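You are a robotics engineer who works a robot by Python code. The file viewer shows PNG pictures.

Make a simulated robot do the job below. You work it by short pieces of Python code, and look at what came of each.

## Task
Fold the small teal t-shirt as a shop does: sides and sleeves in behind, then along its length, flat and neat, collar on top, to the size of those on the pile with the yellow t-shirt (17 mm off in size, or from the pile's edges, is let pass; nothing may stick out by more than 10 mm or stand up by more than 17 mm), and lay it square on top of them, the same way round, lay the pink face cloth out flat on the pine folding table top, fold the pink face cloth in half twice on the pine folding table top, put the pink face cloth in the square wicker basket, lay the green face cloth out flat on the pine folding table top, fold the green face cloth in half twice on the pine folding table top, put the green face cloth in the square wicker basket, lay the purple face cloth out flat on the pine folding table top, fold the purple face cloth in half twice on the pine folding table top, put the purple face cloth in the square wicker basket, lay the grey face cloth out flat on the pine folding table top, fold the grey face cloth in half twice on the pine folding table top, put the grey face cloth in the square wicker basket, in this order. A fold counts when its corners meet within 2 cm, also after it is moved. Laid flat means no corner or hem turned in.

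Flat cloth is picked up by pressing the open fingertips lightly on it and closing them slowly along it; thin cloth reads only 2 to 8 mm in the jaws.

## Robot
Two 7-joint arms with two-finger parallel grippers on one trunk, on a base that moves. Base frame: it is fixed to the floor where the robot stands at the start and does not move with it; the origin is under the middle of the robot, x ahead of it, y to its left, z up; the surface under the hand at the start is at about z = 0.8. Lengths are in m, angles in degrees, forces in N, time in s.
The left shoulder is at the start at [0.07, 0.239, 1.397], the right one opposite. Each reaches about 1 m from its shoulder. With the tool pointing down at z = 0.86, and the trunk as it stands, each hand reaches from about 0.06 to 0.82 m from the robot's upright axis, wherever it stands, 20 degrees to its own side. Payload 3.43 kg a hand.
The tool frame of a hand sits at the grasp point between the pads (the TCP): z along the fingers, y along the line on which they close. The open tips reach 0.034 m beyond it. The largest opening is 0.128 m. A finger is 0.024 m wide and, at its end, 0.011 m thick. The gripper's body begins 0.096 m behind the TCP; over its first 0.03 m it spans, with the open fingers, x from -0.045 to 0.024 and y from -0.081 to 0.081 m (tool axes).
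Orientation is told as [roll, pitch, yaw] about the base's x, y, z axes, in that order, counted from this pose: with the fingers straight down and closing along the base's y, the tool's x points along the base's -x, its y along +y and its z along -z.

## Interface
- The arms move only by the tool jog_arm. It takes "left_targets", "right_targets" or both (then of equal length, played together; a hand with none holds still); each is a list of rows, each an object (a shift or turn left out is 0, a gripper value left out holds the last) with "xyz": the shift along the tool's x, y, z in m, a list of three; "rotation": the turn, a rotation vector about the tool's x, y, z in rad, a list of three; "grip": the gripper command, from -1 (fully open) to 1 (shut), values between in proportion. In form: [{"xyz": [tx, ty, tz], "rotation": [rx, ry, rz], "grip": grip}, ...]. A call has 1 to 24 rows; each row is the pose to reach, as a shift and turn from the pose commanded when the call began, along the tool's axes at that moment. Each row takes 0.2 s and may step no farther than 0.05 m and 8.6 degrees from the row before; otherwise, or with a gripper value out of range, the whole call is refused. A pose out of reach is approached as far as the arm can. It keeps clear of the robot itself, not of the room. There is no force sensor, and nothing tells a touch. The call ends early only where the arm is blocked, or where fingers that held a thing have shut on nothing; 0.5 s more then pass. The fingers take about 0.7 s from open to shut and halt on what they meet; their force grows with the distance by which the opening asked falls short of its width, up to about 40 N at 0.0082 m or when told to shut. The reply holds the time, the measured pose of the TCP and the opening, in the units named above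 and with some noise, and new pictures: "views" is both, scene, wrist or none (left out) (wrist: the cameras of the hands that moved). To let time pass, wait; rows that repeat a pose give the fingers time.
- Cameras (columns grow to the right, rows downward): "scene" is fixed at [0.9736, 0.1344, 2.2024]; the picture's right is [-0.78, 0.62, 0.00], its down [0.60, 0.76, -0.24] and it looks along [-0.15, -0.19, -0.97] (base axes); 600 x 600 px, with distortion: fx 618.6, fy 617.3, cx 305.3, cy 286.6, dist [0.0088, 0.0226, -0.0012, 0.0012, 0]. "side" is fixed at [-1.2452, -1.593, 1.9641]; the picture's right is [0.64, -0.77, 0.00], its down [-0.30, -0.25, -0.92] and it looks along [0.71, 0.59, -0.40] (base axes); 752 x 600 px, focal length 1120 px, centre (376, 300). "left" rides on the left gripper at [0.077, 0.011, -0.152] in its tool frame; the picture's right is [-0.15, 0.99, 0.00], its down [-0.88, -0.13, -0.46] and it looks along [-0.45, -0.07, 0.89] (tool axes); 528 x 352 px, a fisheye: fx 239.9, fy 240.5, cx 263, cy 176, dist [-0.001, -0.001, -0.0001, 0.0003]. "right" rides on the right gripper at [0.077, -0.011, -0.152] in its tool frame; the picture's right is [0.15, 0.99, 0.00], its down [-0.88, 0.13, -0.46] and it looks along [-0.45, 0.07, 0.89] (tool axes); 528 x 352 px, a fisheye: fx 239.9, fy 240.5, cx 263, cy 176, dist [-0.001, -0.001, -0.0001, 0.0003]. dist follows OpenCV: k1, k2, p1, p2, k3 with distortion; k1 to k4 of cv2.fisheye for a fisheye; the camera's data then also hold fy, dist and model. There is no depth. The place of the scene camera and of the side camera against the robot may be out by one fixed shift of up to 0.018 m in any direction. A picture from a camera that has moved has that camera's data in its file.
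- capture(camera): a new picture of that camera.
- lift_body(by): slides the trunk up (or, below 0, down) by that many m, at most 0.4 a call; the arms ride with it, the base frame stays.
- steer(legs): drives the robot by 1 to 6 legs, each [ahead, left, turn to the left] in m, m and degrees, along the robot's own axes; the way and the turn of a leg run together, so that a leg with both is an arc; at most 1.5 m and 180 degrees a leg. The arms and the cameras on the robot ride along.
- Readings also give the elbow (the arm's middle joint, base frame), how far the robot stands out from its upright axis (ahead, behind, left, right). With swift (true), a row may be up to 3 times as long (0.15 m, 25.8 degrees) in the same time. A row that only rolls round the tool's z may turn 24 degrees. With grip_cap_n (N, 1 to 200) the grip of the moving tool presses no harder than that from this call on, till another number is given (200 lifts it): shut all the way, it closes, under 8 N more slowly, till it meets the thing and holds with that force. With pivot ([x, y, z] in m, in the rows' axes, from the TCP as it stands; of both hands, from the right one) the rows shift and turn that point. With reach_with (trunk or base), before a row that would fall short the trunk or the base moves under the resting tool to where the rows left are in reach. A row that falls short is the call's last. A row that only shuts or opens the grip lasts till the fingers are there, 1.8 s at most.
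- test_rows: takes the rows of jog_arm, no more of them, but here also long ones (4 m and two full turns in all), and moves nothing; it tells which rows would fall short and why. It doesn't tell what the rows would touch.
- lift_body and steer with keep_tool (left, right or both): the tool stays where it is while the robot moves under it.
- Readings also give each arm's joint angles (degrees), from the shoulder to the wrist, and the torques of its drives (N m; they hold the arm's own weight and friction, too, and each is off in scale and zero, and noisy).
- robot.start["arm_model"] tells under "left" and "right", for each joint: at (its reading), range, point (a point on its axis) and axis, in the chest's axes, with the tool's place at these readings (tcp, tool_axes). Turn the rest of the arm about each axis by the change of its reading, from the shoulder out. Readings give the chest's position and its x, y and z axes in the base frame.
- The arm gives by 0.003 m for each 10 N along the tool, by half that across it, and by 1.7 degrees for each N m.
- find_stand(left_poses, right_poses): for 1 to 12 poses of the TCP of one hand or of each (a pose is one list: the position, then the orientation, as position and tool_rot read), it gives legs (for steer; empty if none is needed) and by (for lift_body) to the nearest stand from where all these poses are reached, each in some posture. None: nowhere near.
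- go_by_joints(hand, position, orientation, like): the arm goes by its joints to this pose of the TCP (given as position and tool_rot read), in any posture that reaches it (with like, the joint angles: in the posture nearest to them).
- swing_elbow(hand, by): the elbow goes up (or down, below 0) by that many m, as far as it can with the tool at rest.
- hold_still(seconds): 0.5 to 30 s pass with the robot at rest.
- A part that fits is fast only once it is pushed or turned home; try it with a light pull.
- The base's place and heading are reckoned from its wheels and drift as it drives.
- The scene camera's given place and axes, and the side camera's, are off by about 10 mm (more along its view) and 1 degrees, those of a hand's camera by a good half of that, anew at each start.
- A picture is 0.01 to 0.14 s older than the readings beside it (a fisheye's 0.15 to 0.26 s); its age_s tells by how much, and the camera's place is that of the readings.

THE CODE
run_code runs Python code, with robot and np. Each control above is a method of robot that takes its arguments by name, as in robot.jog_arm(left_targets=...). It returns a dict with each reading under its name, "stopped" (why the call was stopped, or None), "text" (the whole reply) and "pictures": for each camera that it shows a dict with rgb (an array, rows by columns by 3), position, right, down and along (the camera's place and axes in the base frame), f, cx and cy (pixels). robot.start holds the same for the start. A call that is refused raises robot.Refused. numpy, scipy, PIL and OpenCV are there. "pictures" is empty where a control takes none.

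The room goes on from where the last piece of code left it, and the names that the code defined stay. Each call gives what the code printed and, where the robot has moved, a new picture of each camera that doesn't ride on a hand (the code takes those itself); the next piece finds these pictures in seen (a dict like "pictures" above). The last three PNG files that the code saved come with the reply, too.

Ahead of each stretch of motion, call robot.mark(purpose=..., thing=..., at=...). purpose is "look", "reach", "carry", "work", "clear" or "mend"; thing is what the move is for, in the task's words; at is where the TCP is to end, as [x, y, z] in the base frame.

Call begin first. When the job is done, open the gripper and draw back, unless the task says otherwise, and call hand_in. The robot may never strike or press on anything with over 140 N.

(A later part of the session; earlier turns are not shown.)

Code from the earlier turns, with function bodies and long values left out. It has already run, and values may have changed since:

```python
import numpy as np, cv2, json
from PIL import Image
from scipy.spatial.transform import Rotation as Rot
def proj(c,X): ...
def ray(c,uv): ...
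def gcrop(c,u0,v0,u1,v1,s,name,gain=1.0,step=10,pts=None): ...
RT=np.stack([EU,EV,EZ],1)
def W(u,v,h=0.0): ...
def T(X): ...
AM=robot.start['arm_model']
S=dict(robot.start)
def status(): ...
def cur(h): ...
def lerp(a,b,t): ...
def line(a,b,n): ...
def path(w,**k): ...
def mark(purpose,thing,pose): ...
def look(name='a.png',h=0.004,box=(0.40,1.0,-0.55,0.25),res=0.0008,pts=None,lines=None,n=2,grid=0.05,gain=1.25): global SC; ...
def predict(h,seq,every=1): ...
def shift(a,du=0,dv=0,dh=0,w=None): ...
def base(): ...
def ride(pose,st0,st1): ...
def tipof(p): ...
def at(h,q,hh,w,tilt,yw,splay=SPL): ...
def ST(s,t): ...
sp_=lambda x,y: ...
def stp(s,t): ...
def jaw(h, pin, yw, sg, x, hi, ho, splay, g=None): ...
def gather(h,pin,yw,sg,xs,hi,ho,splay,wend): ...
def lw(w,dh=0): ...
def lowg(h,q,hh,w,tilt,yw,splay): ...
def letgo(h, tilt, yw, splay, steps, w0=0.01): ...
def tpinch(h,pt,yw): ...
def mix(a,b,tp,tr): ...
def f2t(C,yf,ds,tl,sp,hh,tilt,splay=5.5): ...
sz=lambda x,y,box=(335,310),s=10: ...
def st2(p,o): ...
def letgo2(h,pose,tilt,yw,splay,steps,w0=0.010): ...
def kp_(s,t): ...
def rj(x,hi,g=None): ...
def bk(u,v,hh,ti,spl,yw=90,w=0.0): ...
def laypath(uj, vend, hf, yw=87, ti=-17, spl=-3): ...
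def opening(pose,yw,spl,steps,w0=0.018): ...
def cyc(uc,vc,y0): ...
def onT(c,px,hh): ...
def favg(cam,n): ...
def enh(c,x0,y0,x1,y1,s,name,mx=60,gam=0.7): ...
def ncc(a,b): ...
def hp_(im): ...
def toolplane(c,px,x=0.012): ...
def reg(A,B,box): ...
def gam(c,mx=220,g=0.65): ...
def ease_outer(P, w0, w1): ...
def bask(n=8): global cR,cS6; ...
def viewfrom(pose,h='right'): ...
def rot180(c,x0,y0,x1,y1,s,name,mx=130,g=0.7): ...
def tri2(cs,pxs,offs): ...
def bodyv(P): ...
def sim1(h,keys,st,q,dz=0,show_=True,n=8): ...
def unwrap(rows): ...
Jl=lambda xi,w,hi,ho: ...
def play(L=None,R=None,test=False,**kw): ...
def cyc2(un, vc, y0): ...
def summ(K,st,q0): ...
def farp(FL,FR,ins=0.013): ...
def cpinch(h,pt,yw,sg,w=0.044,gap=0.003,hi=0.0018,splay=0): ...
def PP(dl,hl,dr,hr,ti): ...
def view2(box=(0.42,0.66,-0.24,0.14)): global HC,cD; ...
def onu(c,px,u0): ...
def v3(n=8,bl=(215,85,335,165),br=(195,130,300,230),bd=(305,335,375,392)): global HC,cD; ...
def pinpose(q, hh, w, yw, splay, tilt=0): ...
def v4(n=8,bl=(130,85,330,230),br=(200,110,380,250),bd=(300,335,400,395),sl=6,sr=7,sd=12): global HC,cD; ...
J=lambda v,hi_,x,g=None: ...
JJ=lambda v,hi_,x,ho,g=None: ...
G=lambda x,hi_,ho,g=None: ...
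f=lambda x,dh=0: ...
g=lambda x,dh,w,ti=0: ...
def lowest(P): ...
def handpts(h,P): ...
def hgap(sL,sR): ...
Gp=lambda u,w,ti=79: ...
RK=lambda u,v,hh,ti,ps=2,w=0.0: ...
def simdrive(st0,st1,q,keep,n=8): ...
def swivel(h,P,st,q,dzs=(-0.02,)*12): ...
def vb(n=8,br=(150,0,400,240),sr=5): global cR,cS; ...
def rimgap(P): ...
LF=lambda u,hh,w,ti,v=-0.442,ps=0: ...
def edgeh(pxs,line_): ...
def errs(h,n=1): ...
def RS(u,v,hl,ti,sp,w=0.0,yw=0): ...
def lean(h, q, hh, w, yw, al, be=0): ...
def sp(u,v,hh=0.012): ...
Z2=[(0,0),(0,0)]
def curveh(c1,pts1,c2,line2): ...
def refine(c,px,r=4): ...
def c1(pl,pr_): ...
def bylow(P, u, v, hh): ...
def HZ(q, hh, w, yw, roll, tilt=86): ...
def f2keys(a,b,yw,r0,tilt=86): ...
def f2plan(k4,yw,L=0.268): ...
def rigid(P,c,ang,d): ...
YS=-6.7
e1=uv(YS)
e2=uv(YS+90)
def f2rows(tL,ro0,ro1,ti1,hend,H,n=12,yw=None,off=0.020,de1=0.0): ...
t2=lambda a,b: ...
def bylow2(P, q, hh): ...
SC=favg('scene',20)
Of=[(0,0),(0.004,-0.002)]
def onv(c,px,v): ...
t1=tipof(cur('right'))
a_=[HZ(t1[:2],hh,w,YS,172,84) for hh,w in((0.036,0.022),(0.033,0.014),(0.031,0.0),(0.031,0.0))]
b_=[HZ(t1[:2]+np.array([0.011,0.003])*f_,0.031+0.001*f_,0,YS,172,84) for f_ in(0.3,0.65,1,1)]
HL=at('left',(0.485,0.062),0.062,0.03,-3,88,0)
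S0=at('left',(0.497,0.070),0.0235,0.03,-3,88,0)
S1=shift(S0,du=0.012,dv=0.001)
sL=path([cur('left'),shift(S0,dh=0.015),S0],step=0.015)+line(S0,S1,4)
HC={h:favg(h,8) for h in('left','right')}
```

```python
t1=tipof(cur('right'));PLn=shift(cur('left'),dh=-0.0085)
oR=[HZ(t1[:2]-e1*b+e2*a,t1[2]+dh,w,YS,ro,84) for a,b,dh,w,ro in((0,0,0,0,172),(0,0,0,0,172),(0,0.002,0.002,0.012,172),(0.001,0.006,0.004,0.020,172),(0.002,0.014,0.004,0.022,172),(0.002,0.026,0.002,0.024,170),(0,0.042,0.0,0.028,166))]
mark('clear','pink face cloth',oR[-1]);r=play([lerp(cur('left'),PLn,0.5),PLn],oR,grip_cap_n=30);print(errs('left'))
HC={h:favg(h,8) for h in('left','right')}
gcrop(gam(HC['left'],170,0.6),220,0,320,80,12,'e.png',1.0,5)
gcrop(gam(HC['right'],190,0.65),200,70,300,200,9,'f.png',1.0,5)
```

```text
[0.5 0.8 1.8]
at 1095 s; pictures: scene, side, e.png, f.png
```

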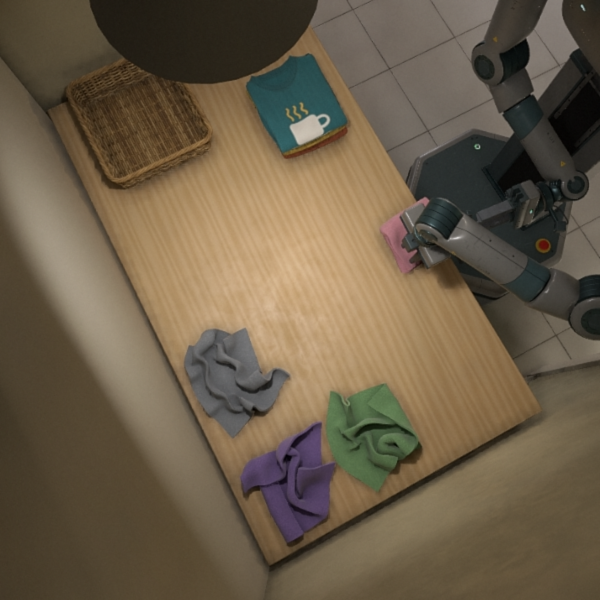

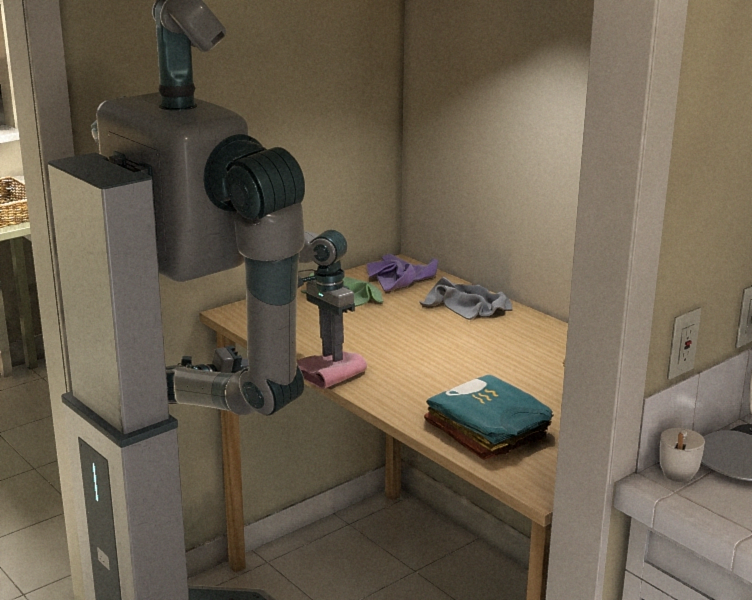

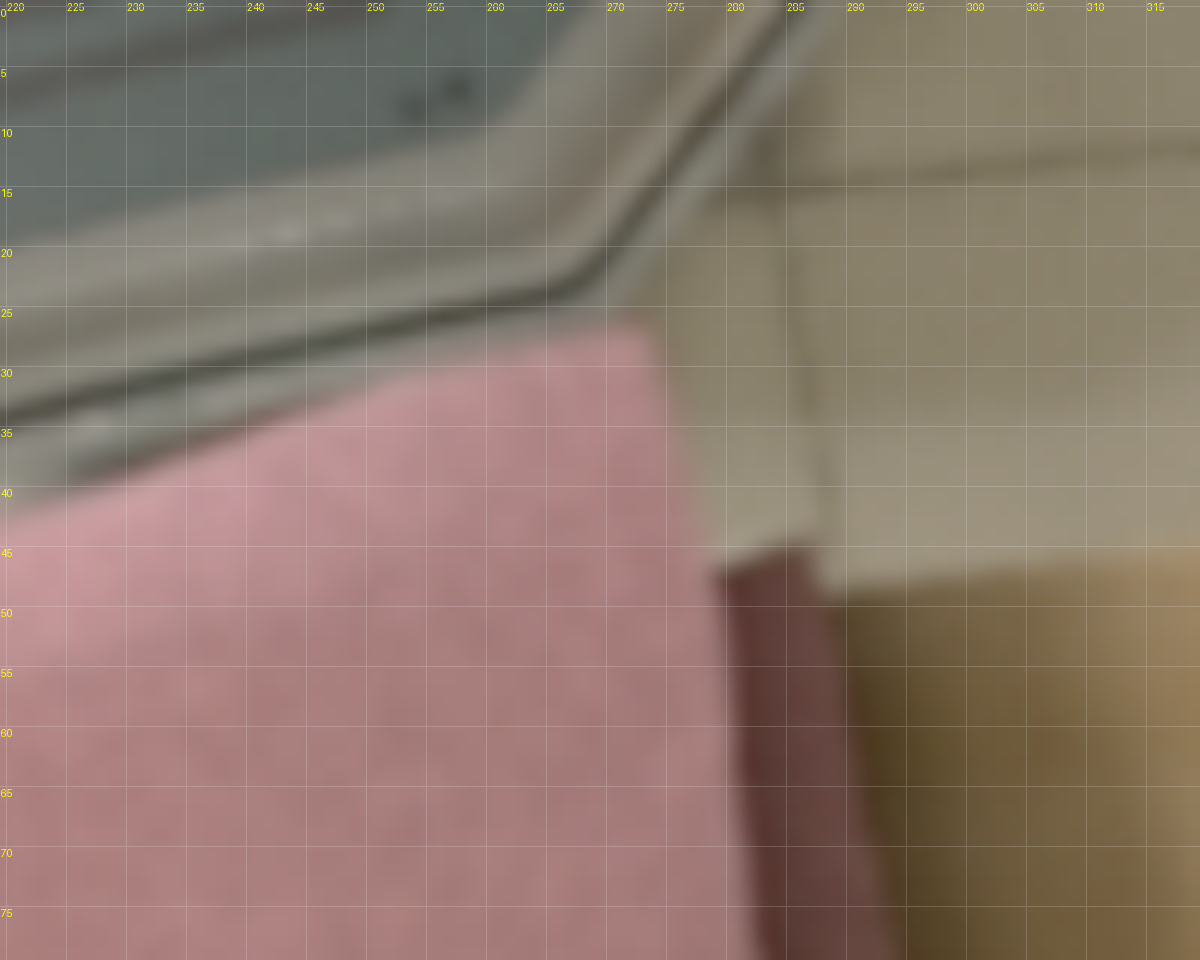

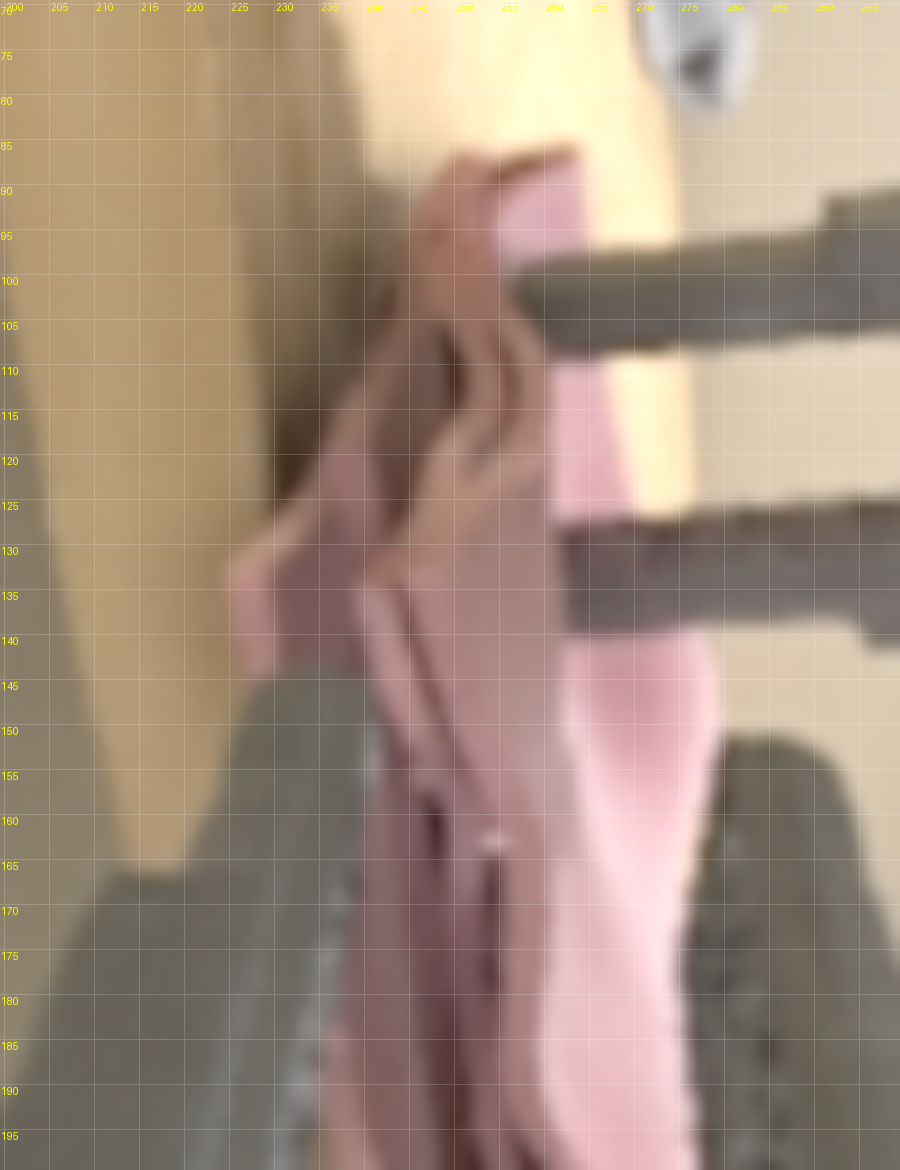

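```python
print('k4',t2((273.3,26.5),(245,133.5)),'k2',t2((286,45),(237.5,120)))
for v_ in(0.085,0.09,0.095): print(v_,'k3',onv(HC['right'],(240.5,135),v_),'k1',onv(HC['right'],(226.5,132),v_),'k4',onv(HC['right'],(245,133.5),v_))
print(onT(HC['left'],(273.3,26.5),0.015),onT(HC['left'],(286,45),0.010))
Image.fromarray(np.vstack([gam(HC[h],200,0.7)['rgb'][0:300,90:400] for h in('left','right')])).resize((930,1800),Image.BICUBIC).save('h.png')
```

```text
k4 (array([0.4094, 0.0954, 0.0193]), [0.0021, 0.0021]) k2 (array([0.4242, 0.1025, 0.011 ]), [0.0017, 0.0017])
0.085 k3 [0.4249 0.085  0.0113] k1 [ 0.4347  0.085  -0.0049] k4 [0.4278 0.085  0.0153]
0.09 k3 [0.4136 0.09   0.014 ] k1 [ 0.4229  0.09   -0.0013] k4 [0.4164 0.09   0.0177]
0.095 k3 [0.4024 0.095  0.0166] k1 [0.4111 0.095  0.0022] k4 [0.4049 0.095  0.0202]
[0.40964528 0.09739243 0.015     ] [0.42473297 0.10413482 0.01      ]
at 1095 s; pictures: h.png
```

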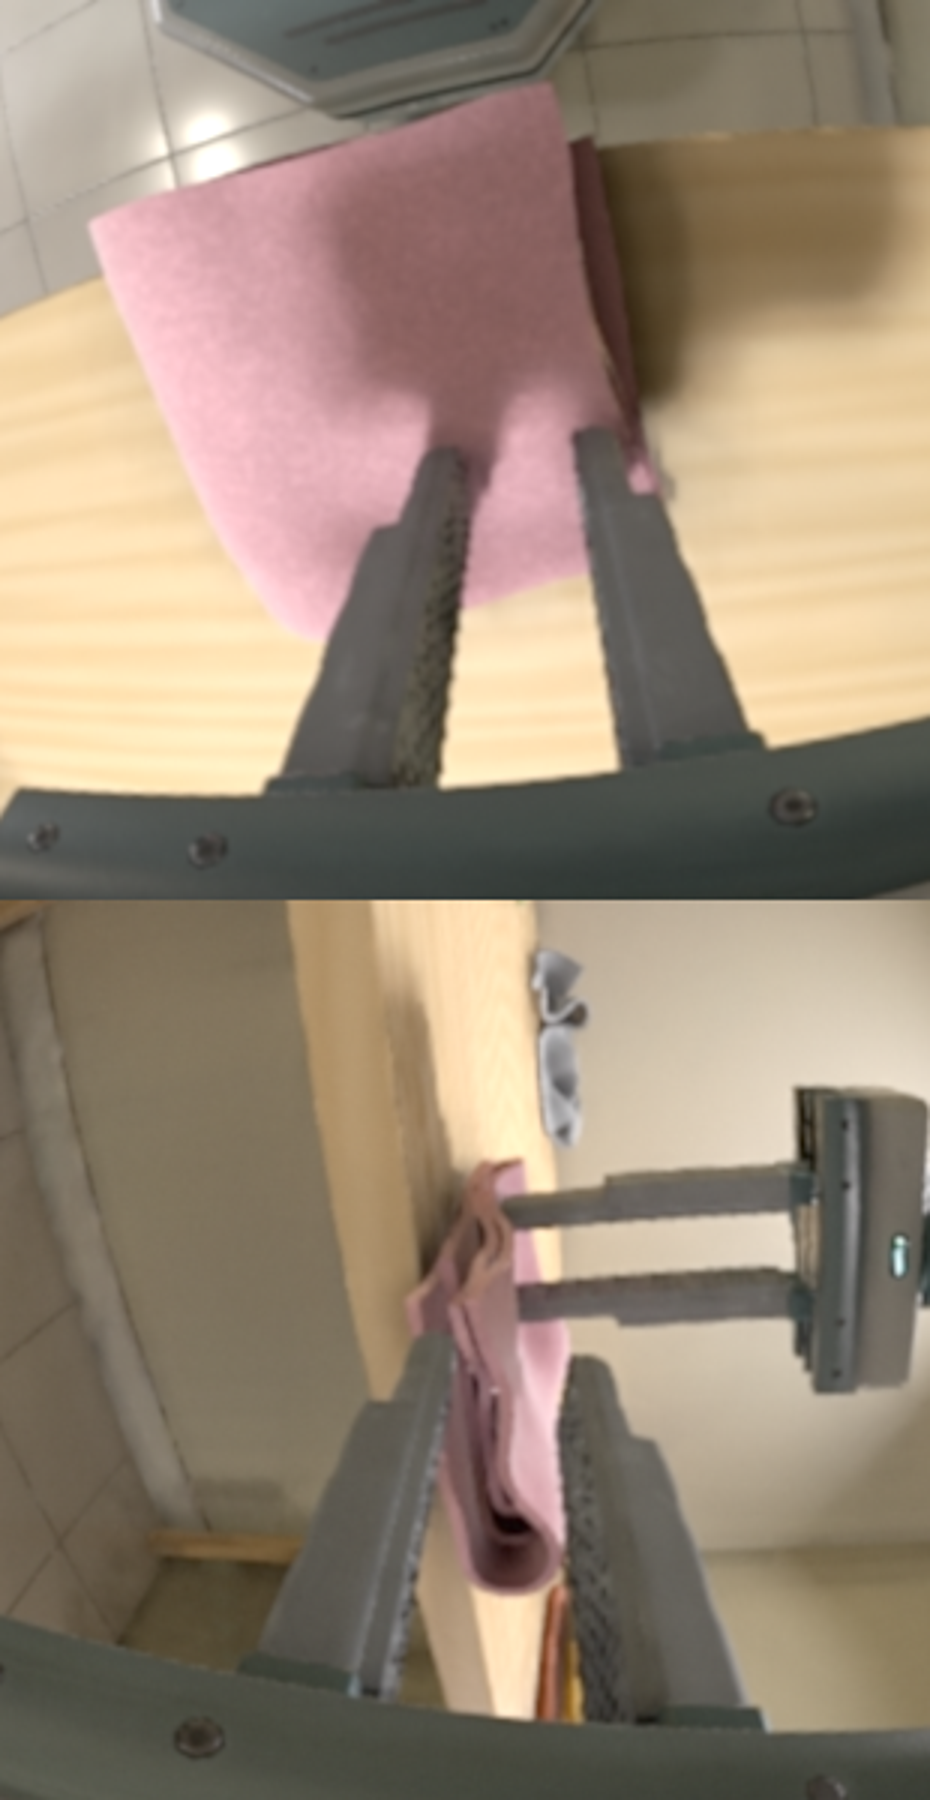

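```python
status()
view2(box=(0.36,0.62,-0.16,0.18))
```

```text
left tcp [0.5096 0.0736 0.0508] err [0.5 0.8 1.8] ori [-2.1 -3.1  0.3] w 0.029 elbow [0.33 0.37 0.28] q [34, 26, -63, 103, 43, -94, 60]
right tcp [0.3474 0.0867 0.0353] err [ 0.   1.3 -0.3] ori [-104.7   -6.8  -84.1] w 0.0284 elbow [ 0.15 -0.2   0.18] q [7, -5, -98, 72, -73, -102, -150]
t 1095.4 stopped None chest z 1.3964
at 1095 s; pictures: h.png, a.png, d.png
```

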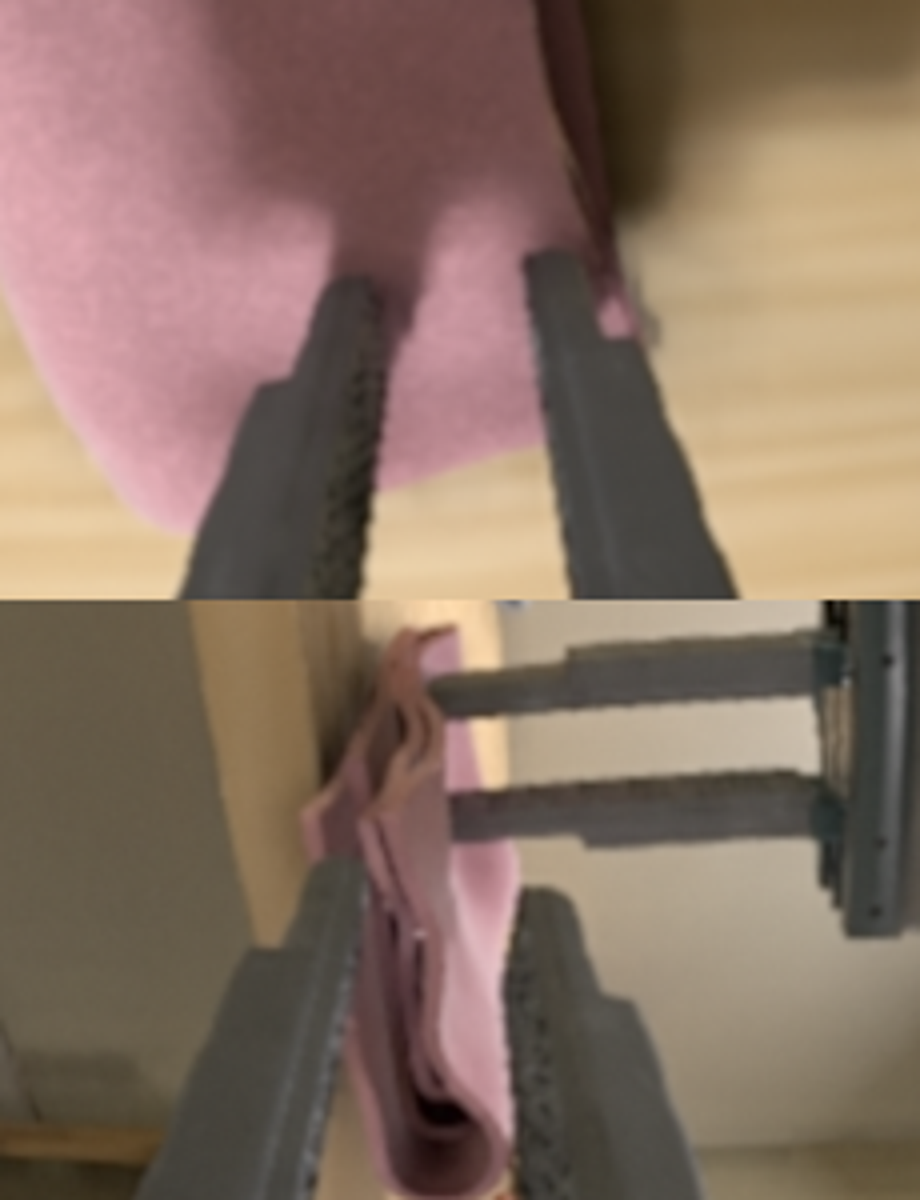

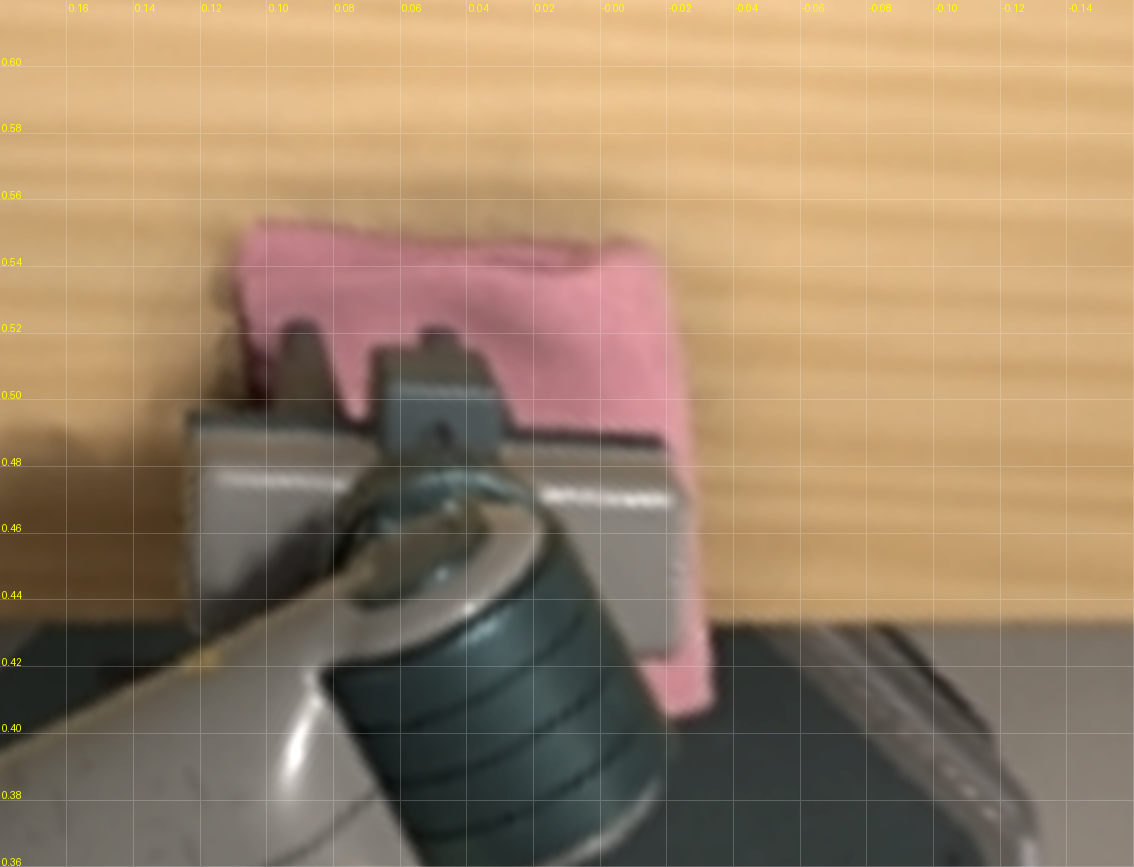

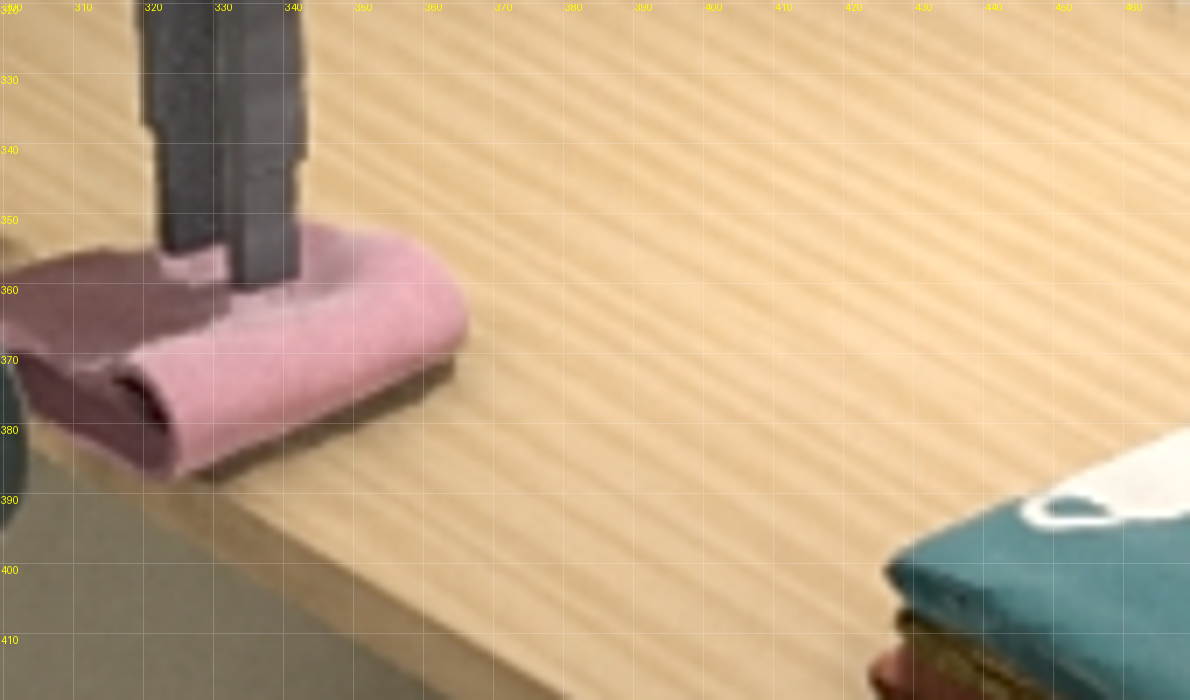

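```python
look('a.png',h=0.004,box=(0.36,1.14,-0.68,0.55),res=0.001,n=6)
HC={h:favg(h,4) for h in('left','right')}
Image.fromarray(np.vstack([gam(HC[h],230,0.8)['rgb'] for h in('left','right')])).resize((528*2,704*2),Image.BICUBIC).save('h.png')
cD=favg('side',4);Image.fromarray(gam(cD,230,0.8)['rgb']).resize((1128,900),Image.BICUBIC).save('d.png')
```

```text
at 1095 s; pictures: a.png, h.png, d.png
```

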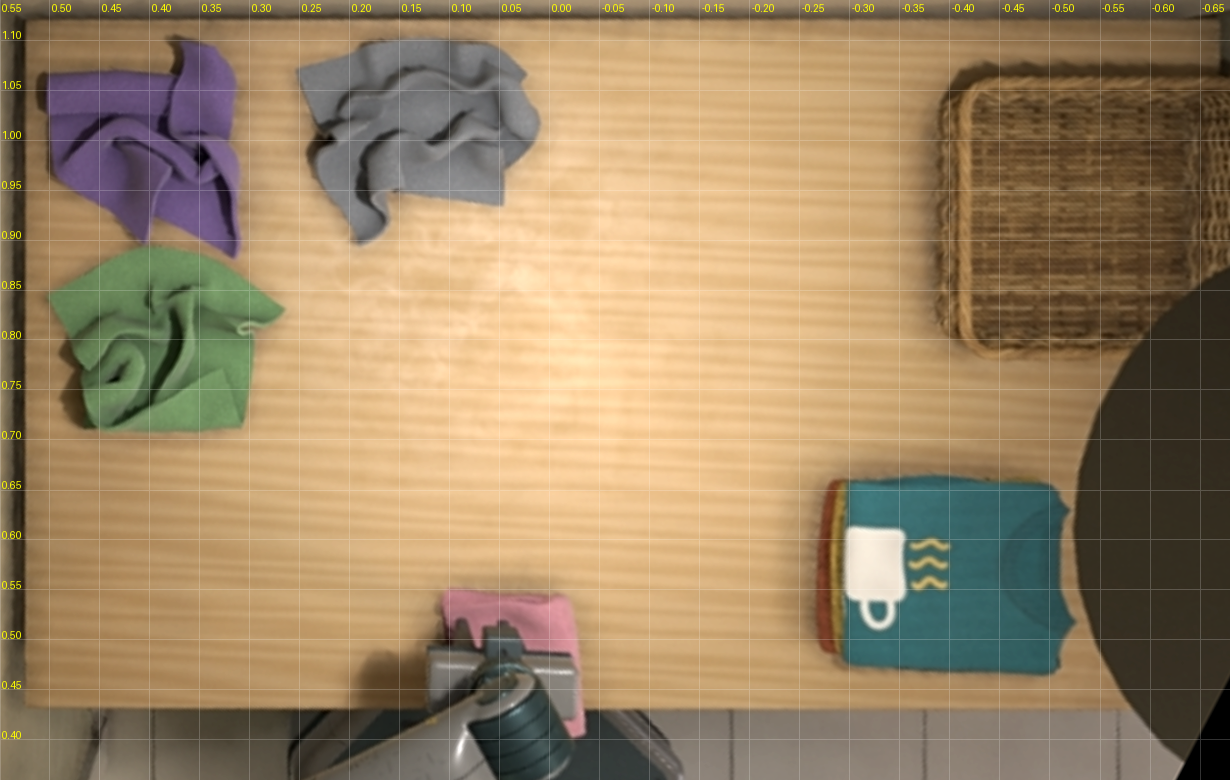

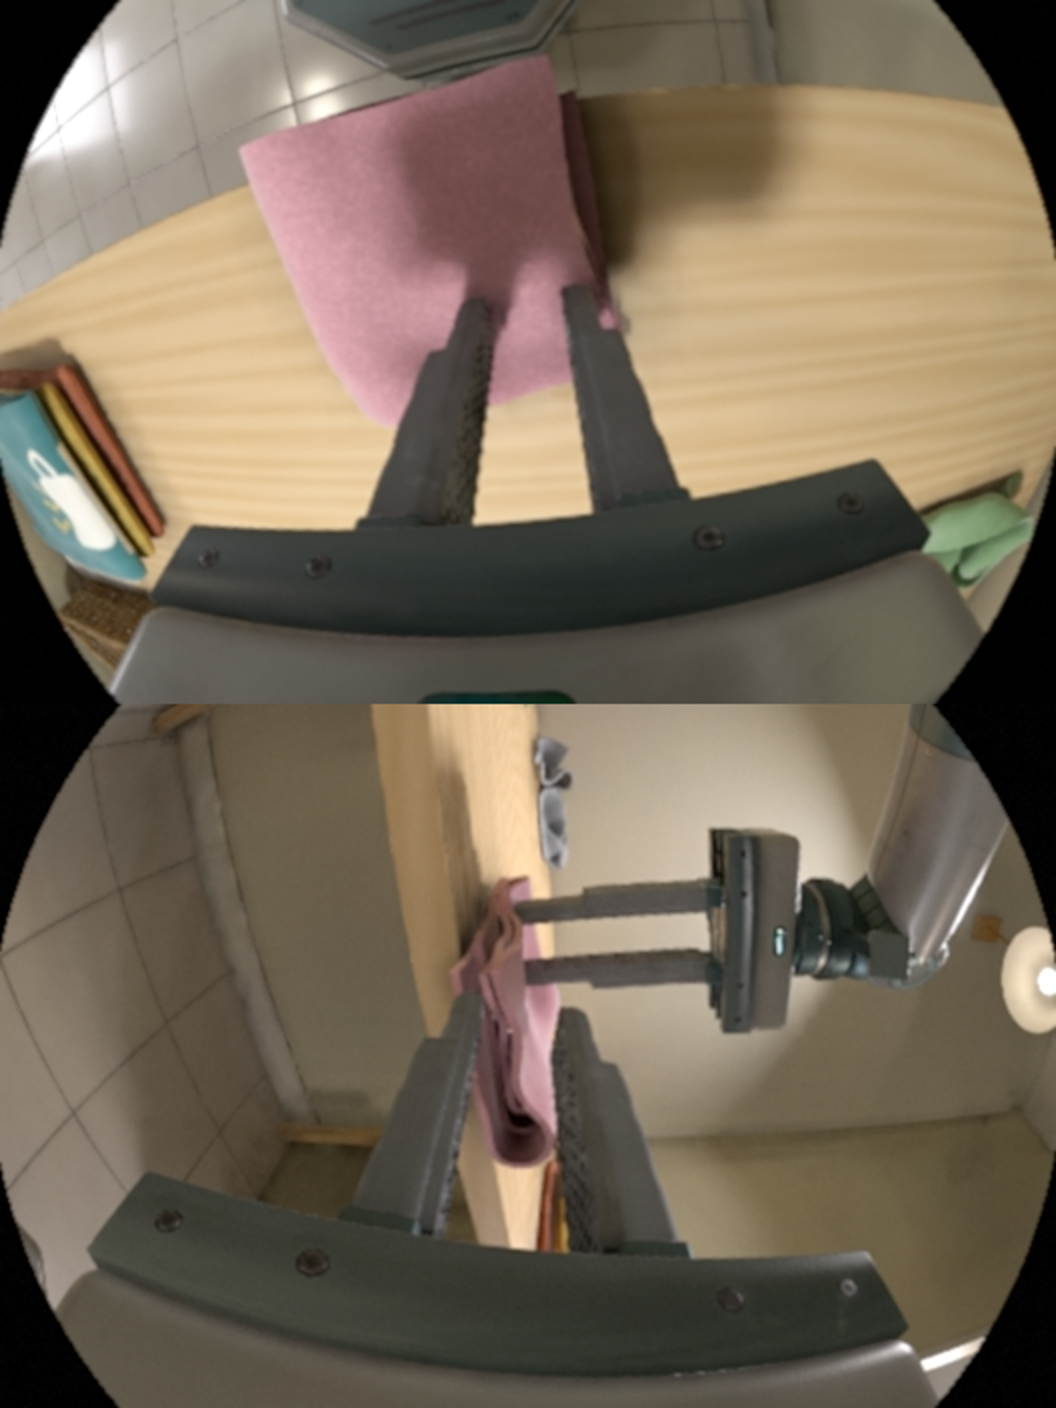

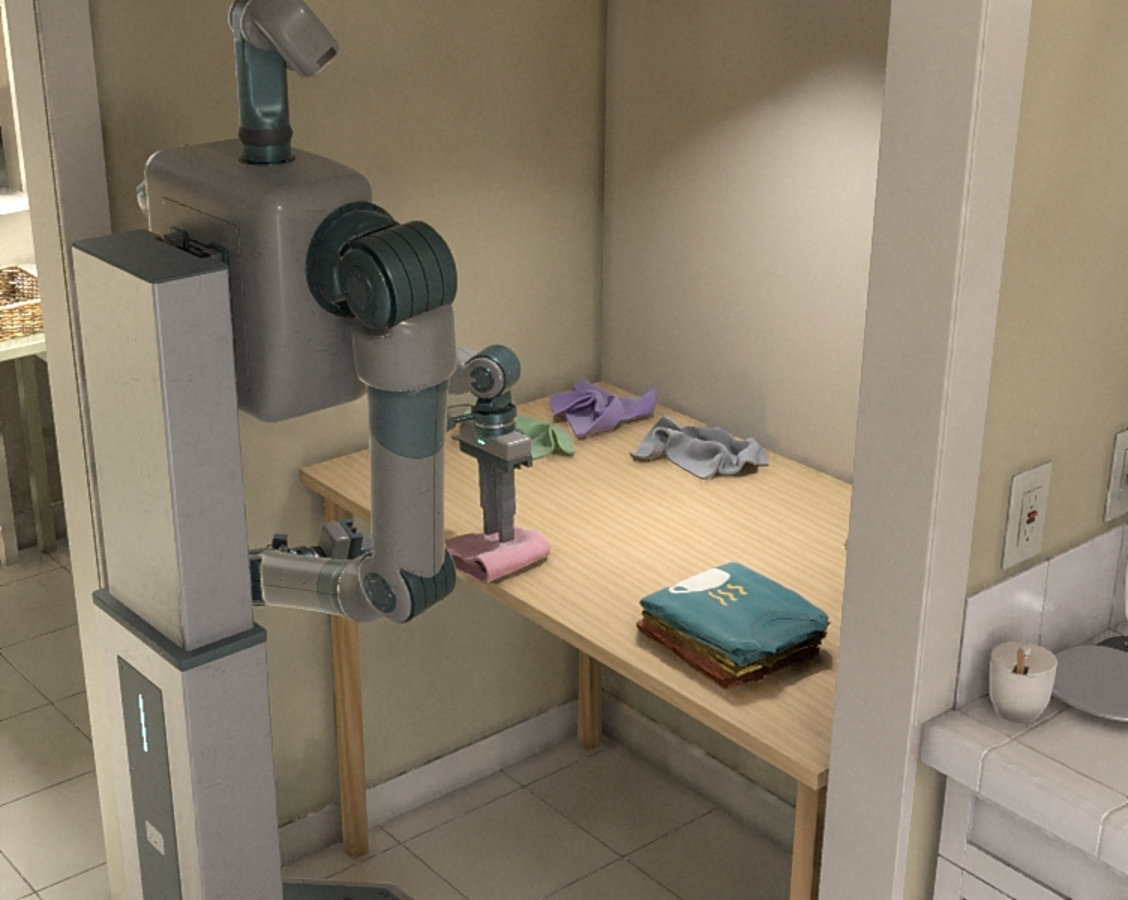

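```python
print(np.round(AM['right']['range']).tolist())
FL=lambda P:(P[0],P[1]@Rot.from_euler('z',180,degrees=True).as_matrix(),P[2])
q0=np.array(S['right_joint angles'],float);st0=base();print(st0)
for vj in(0.035,-0.02):
  for nm,f in(('flip',FL),):
    print(nm,vj)
    K=[('cur',cur('right')),('pre',f(RK(0.375,vj,0.010,79,-5,0.06))),('grip',f(RK(0.4235,vj,0.0085,79,-5))),('l1',f(RK(0.428,vj,0.033,69,-5))),('l2',f(RK(0.45,vj-0.01,0.072,50,-5))),('l3',f(RK(0.505,vj-0.06,0.122,29,-3))),('l4',f(RK(0.61,-0.20,0.19,17,0)))]
    q=sim1('right',K,st0,q0.copy())
    st1=(0.21,-0.05,0.85)
    P=ride(K[-1][1],st0,st1)
    K2=[('rode',P),('a',f(RK(0.885,-0.25,0.215,36))),('b',f(RK(0.97,-0.47,0.215,30))),('c',f(RK(0.98,-0.48,0.15,31))),('d',f(RK(0.90,-0.48,0.033,31))),('e',f(RK(0.845,-0.48,0.03,12)))]
    sim1('right',K2,st1,q)
```

```text
[[-66.0, 170.0], [-23.0, 147.0], [-147.0, 147.0], [20.0, 144.0], [-164.0, 164.0], [-115.0, 115.0], [-172.0, 172.0]]
(np.float64(0.0287209752924006), np.float64(-0.03080887176921642), np.float64(0.8525696416601711))
flip 0.035
   cur    el [ 0.15 -0.2   0.18] ev -0.2 -0.2 wrist(chest) [ 0.08  0.14 -0.54] q [7, -4, -98, 72, -73, -102, -150] 
   pre    el [ 0.15 -0.26  0.17] ev -0.26 -0.21 wrist(chest) [ 0.08  0.09 -0.54] q [8, 3, -99, 80, -69, -100, -164] 
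   grip   el [ 0.18 -0.26  0.18] ev -0.26 -0.26 wrist(chest) [ 0.13  0.09 -0.54] q [11, 3, -97, 79, -66, -97, -163] 
   l1     el [ 0.21 -0.28  0.18] ev -0.28 -0.26 wrist(chest) [ 0.14  0.09 -0.47] q [15, 5, -97, 93, -54, -100, -172] 
   l2     el [ 0.32 -0.29  0.23] ev -0.29 -0.28 wrist(chest) [ 0.21  0.07 -0.35] q [31, 7, -100, 111, -20, -111, -172] 
   l3     el [ 0.42 -0.35  0.32] ev -0.35 -0.29 wrist(chest) [ 0.34  0.01 -0.24] q [48, 16, -90, 121, 20, -106, -172] 
   l4     el [ 0.48 -0.47  0.65] ev -0.48 -0.38 wrist(chest) [ 0.49 -0.18 -0.15] q [100, 32, -131, 117, 60, -55, -172] 
   rode   el [ 0.66 -0.49  0.65] ev -0.49 -0.49 wrist(chest) [ 0.49 -0.18 -0.15] q [100, 32, -131, 117, 60, -55, -172] 
   a      el [ 0.65 -0.52  0.63] ev -0.52 -0.49 wrist(chest) [ 0.51 -0.21 -0.17] q [98, 37, -130, 115, 36, -55, -166] 
   b      el [ 0.59 -0.58  0.65] ev -0.58 -0.53 wrist(chest) [ 0.57 -0.41 -0.19] q [104, 46, -147, 95, 34, -26, -172] RES 0.057
   c      el [ 0.61 -0.57  0.61] ev -0.58 -0.57 wrist(chest) [ 0.59 -0.44 -0.24] q [97, 44, -147, 85, 32, -19, -172] RES 0.055
   d      el [ 0.6  -0.58  0.54] ev -0.58 -0.57 wrist(chest) [ 0.54 -0.44 -0.33] q [84, 46, -143, 84, 25, -20, -171] RES 0.031
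   e      el [ 0.6  -0.58  0.55] ev -0.58 -0.57 wrist(chest) [ 0.51 -0.42 -0.33] q [87, 46, -147, 92, 34, -25, -172] RES 0.068
flip -0.02
   cur    el [ 0.15 -0.2   0.18] ev -0.2 -0.2 wrist(chest) [ 0.08  0.14 -0.54] q [7, -4, -98, 72, -73, -102, -150] 
   pre    el [ 0.16 -0.31  0.18] ev -0.31 -0.22 wrist(chest) [ 0.08  0.03 -0.54] q [8, 10, -100, 87, -69, -101, -163] 
   grip   el [ 0.19 -0.31  0.18] ev -0.31 -0.31 wrist(chest) [ 0.13  0.03 -0.54] q [11, 10, -98, 86, -66, -97, -163] 
   l1     el [ 0.21 -0.33  0.19] ev -0.33 -0.32 wrist(chest) [ 0.14  0.03 -0.47] q [15, 13, -97, 100, -55, -99, -172] 
   l2     el [ 0.32 -0.34  0.24] ev -0.34 -0.33 wrist(chest) [ 0.21  0.02 -0.35] q [31, 14, -100, 118, -21, -110, -172] 
   l3     el [ 0.41 -0.41  0.33] ev -0.41 -0.35 wrist(chest) [ 0.34 -0.05 -0.24] q [49, 24, -91, 126, 21, -103, -172] 
   l4     el [ 0.48 -0.47  0.65] ev -0.49 -0.43 wrist(chest) [ 0.49 -0.18 -0.15] q [100, 32, -131, 117, 60, -55, -172] 
   rode   el [ 0.66 -0.49  0.65] ev -0.49 -0.49 wrist(chest) [ 0.49 -0.18 -0.15] q [100, 32, -131, 117, 60, -55, -172] 
   a      el [ 0.65 -0.52  0.63] ev -0.52 -0.49 wrist(chest) [ 0.51 -0.21 -0.17] q [98, 37, -131, 115, 36, -55, -166] 
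   b      el [ 0.59 -0.58  0.65] ev -0.58 -0.53 wrist(chest) [ 0.57 -0.41 -0.19] q [104, 46, -147, 95, 34, -26, -172] RES 0.057
   c      el [ 0.61 -0.57  0.61] ev -0.58 -0.57 wrist(chest) [ 0.59 -0.44 -0.24] q [97, 44, -147, 85, 32, -19, -172] RES 0.055
   d      el [ 0.6  -0.58  0.54] ev -0.58 -0.57 wrist(chest) [ 0.54 -0.44 -0.33] q [84, 46, -143, 84, 25, -20, -171] RES 0.031
   e      el [ 0.6  -0.58  0.55] ev -0.58 -0.57 wrist(chest) [ 0.51 -0.42 -0.33] q [87, 46, -147, 92, 34, -25, -172] RES 0.068
at 1095 s; pictures: none, as the robot has not moved
```

```python
Pc=cur('right')
tgt=RK(0.372,0.030,0.0115,79,-5,0.064)
rv=Rot.from_matrix(Pc[1].T@tgt[1]).as_rotvec(degrees=True);print(rv)
roll=lambda P,a,w:(P[0],P[1]@Rot.from_euler('z',a,degrees=True).as_matrix(),w)
sR=[roll(Pc,166*(i+1)/7,0.028+(0.064-0.028)*(i+1)/7) for i in range(7)]
print(Rot.from_matrix(sR[-1][1].T@tgt[1]).as_rotvec(degrees=True),tipof(sR[-1]))
sR2=path([sR[-1],shift(lerp(sR[-1],tgt,0.5),du=-0.003),tgt],step=0.025)
Lc=cur('left');L1=shift(Lc,-0.012,-0.010)
sL=[Lc]*7+line(Lc,L1,len(sR2))
predict('right',sR+sR2);print(hgap(sL,sR+sR2))
play(sL,sR+sR2,test=True)
```

```text
[  1.54474963  -7.53025441 165.58530692]
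[-4.99963309 -1.68186056 -0.25135574] [0.38096063 0.08149482 0.032     ]
right elbow v range -0.27 -0.2 h min 0.17 end [ 0.1  -0.27  0.17] q [0, 4, -88, 82, -78, -91, 13] res 0.0001
[0.114 0.114 0.113 0.111 0.111 0.111 0.111 0.109 0.11  0.106 0.102]
test 11 rows: every row is in reach
at 1095 s; pictures: scene, side
```

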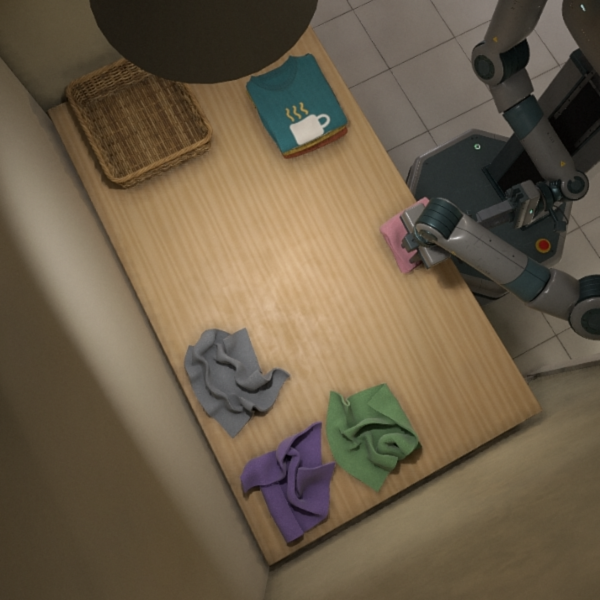

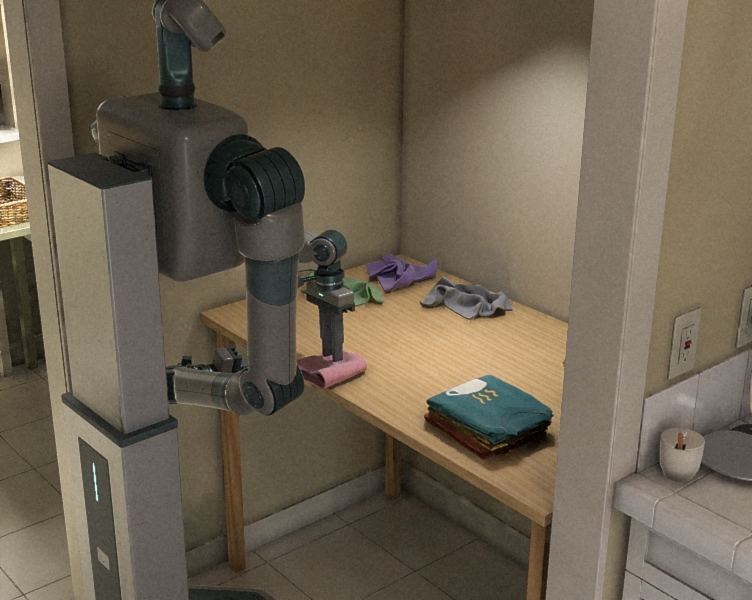

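```python
mark('reach','pink face cloth',RK(0.4235,0.030,0.0085,79,-5))
r=play(sL,sR+sR2);status()
HC={h:favg(h,6) for h in('left','right')}
gcrop(gam(HC['left'],210,0.75),90,10,350,230,4,'e.png',1.0,10)
gcrop(gam(HC['right'],220,0.7),170,20,380,260,5,'f.png',1.0,10)
cD=favg('side',6);gcrop(gam(cD,220,0.8),260,320,400,420,8,'d.png',1.0,10)
```

```text
left tcp [0.4994 0.0636 0.051 ] err [2.3 0.8 2. ] ori [-2.  -3.  -0.1] w 0.029 elbow [0.33 0.37 0.27] q [33, 25, -63, 105, 42, -94, 61]
right tcp [0.3395 0.0335 0.0182] err [0.7 0.6 0.2] ori [ 88.9  -4.9 -79. ] w 0.0644 elbow [ 0.1  -0.27  0.17] q [-1, 4, -87, 82, -79, -91, 13]
t 1098.0 stopped None chest z 1.3956
at 1098 s; pictures: scene, side, e.png, f.png, d.png
```

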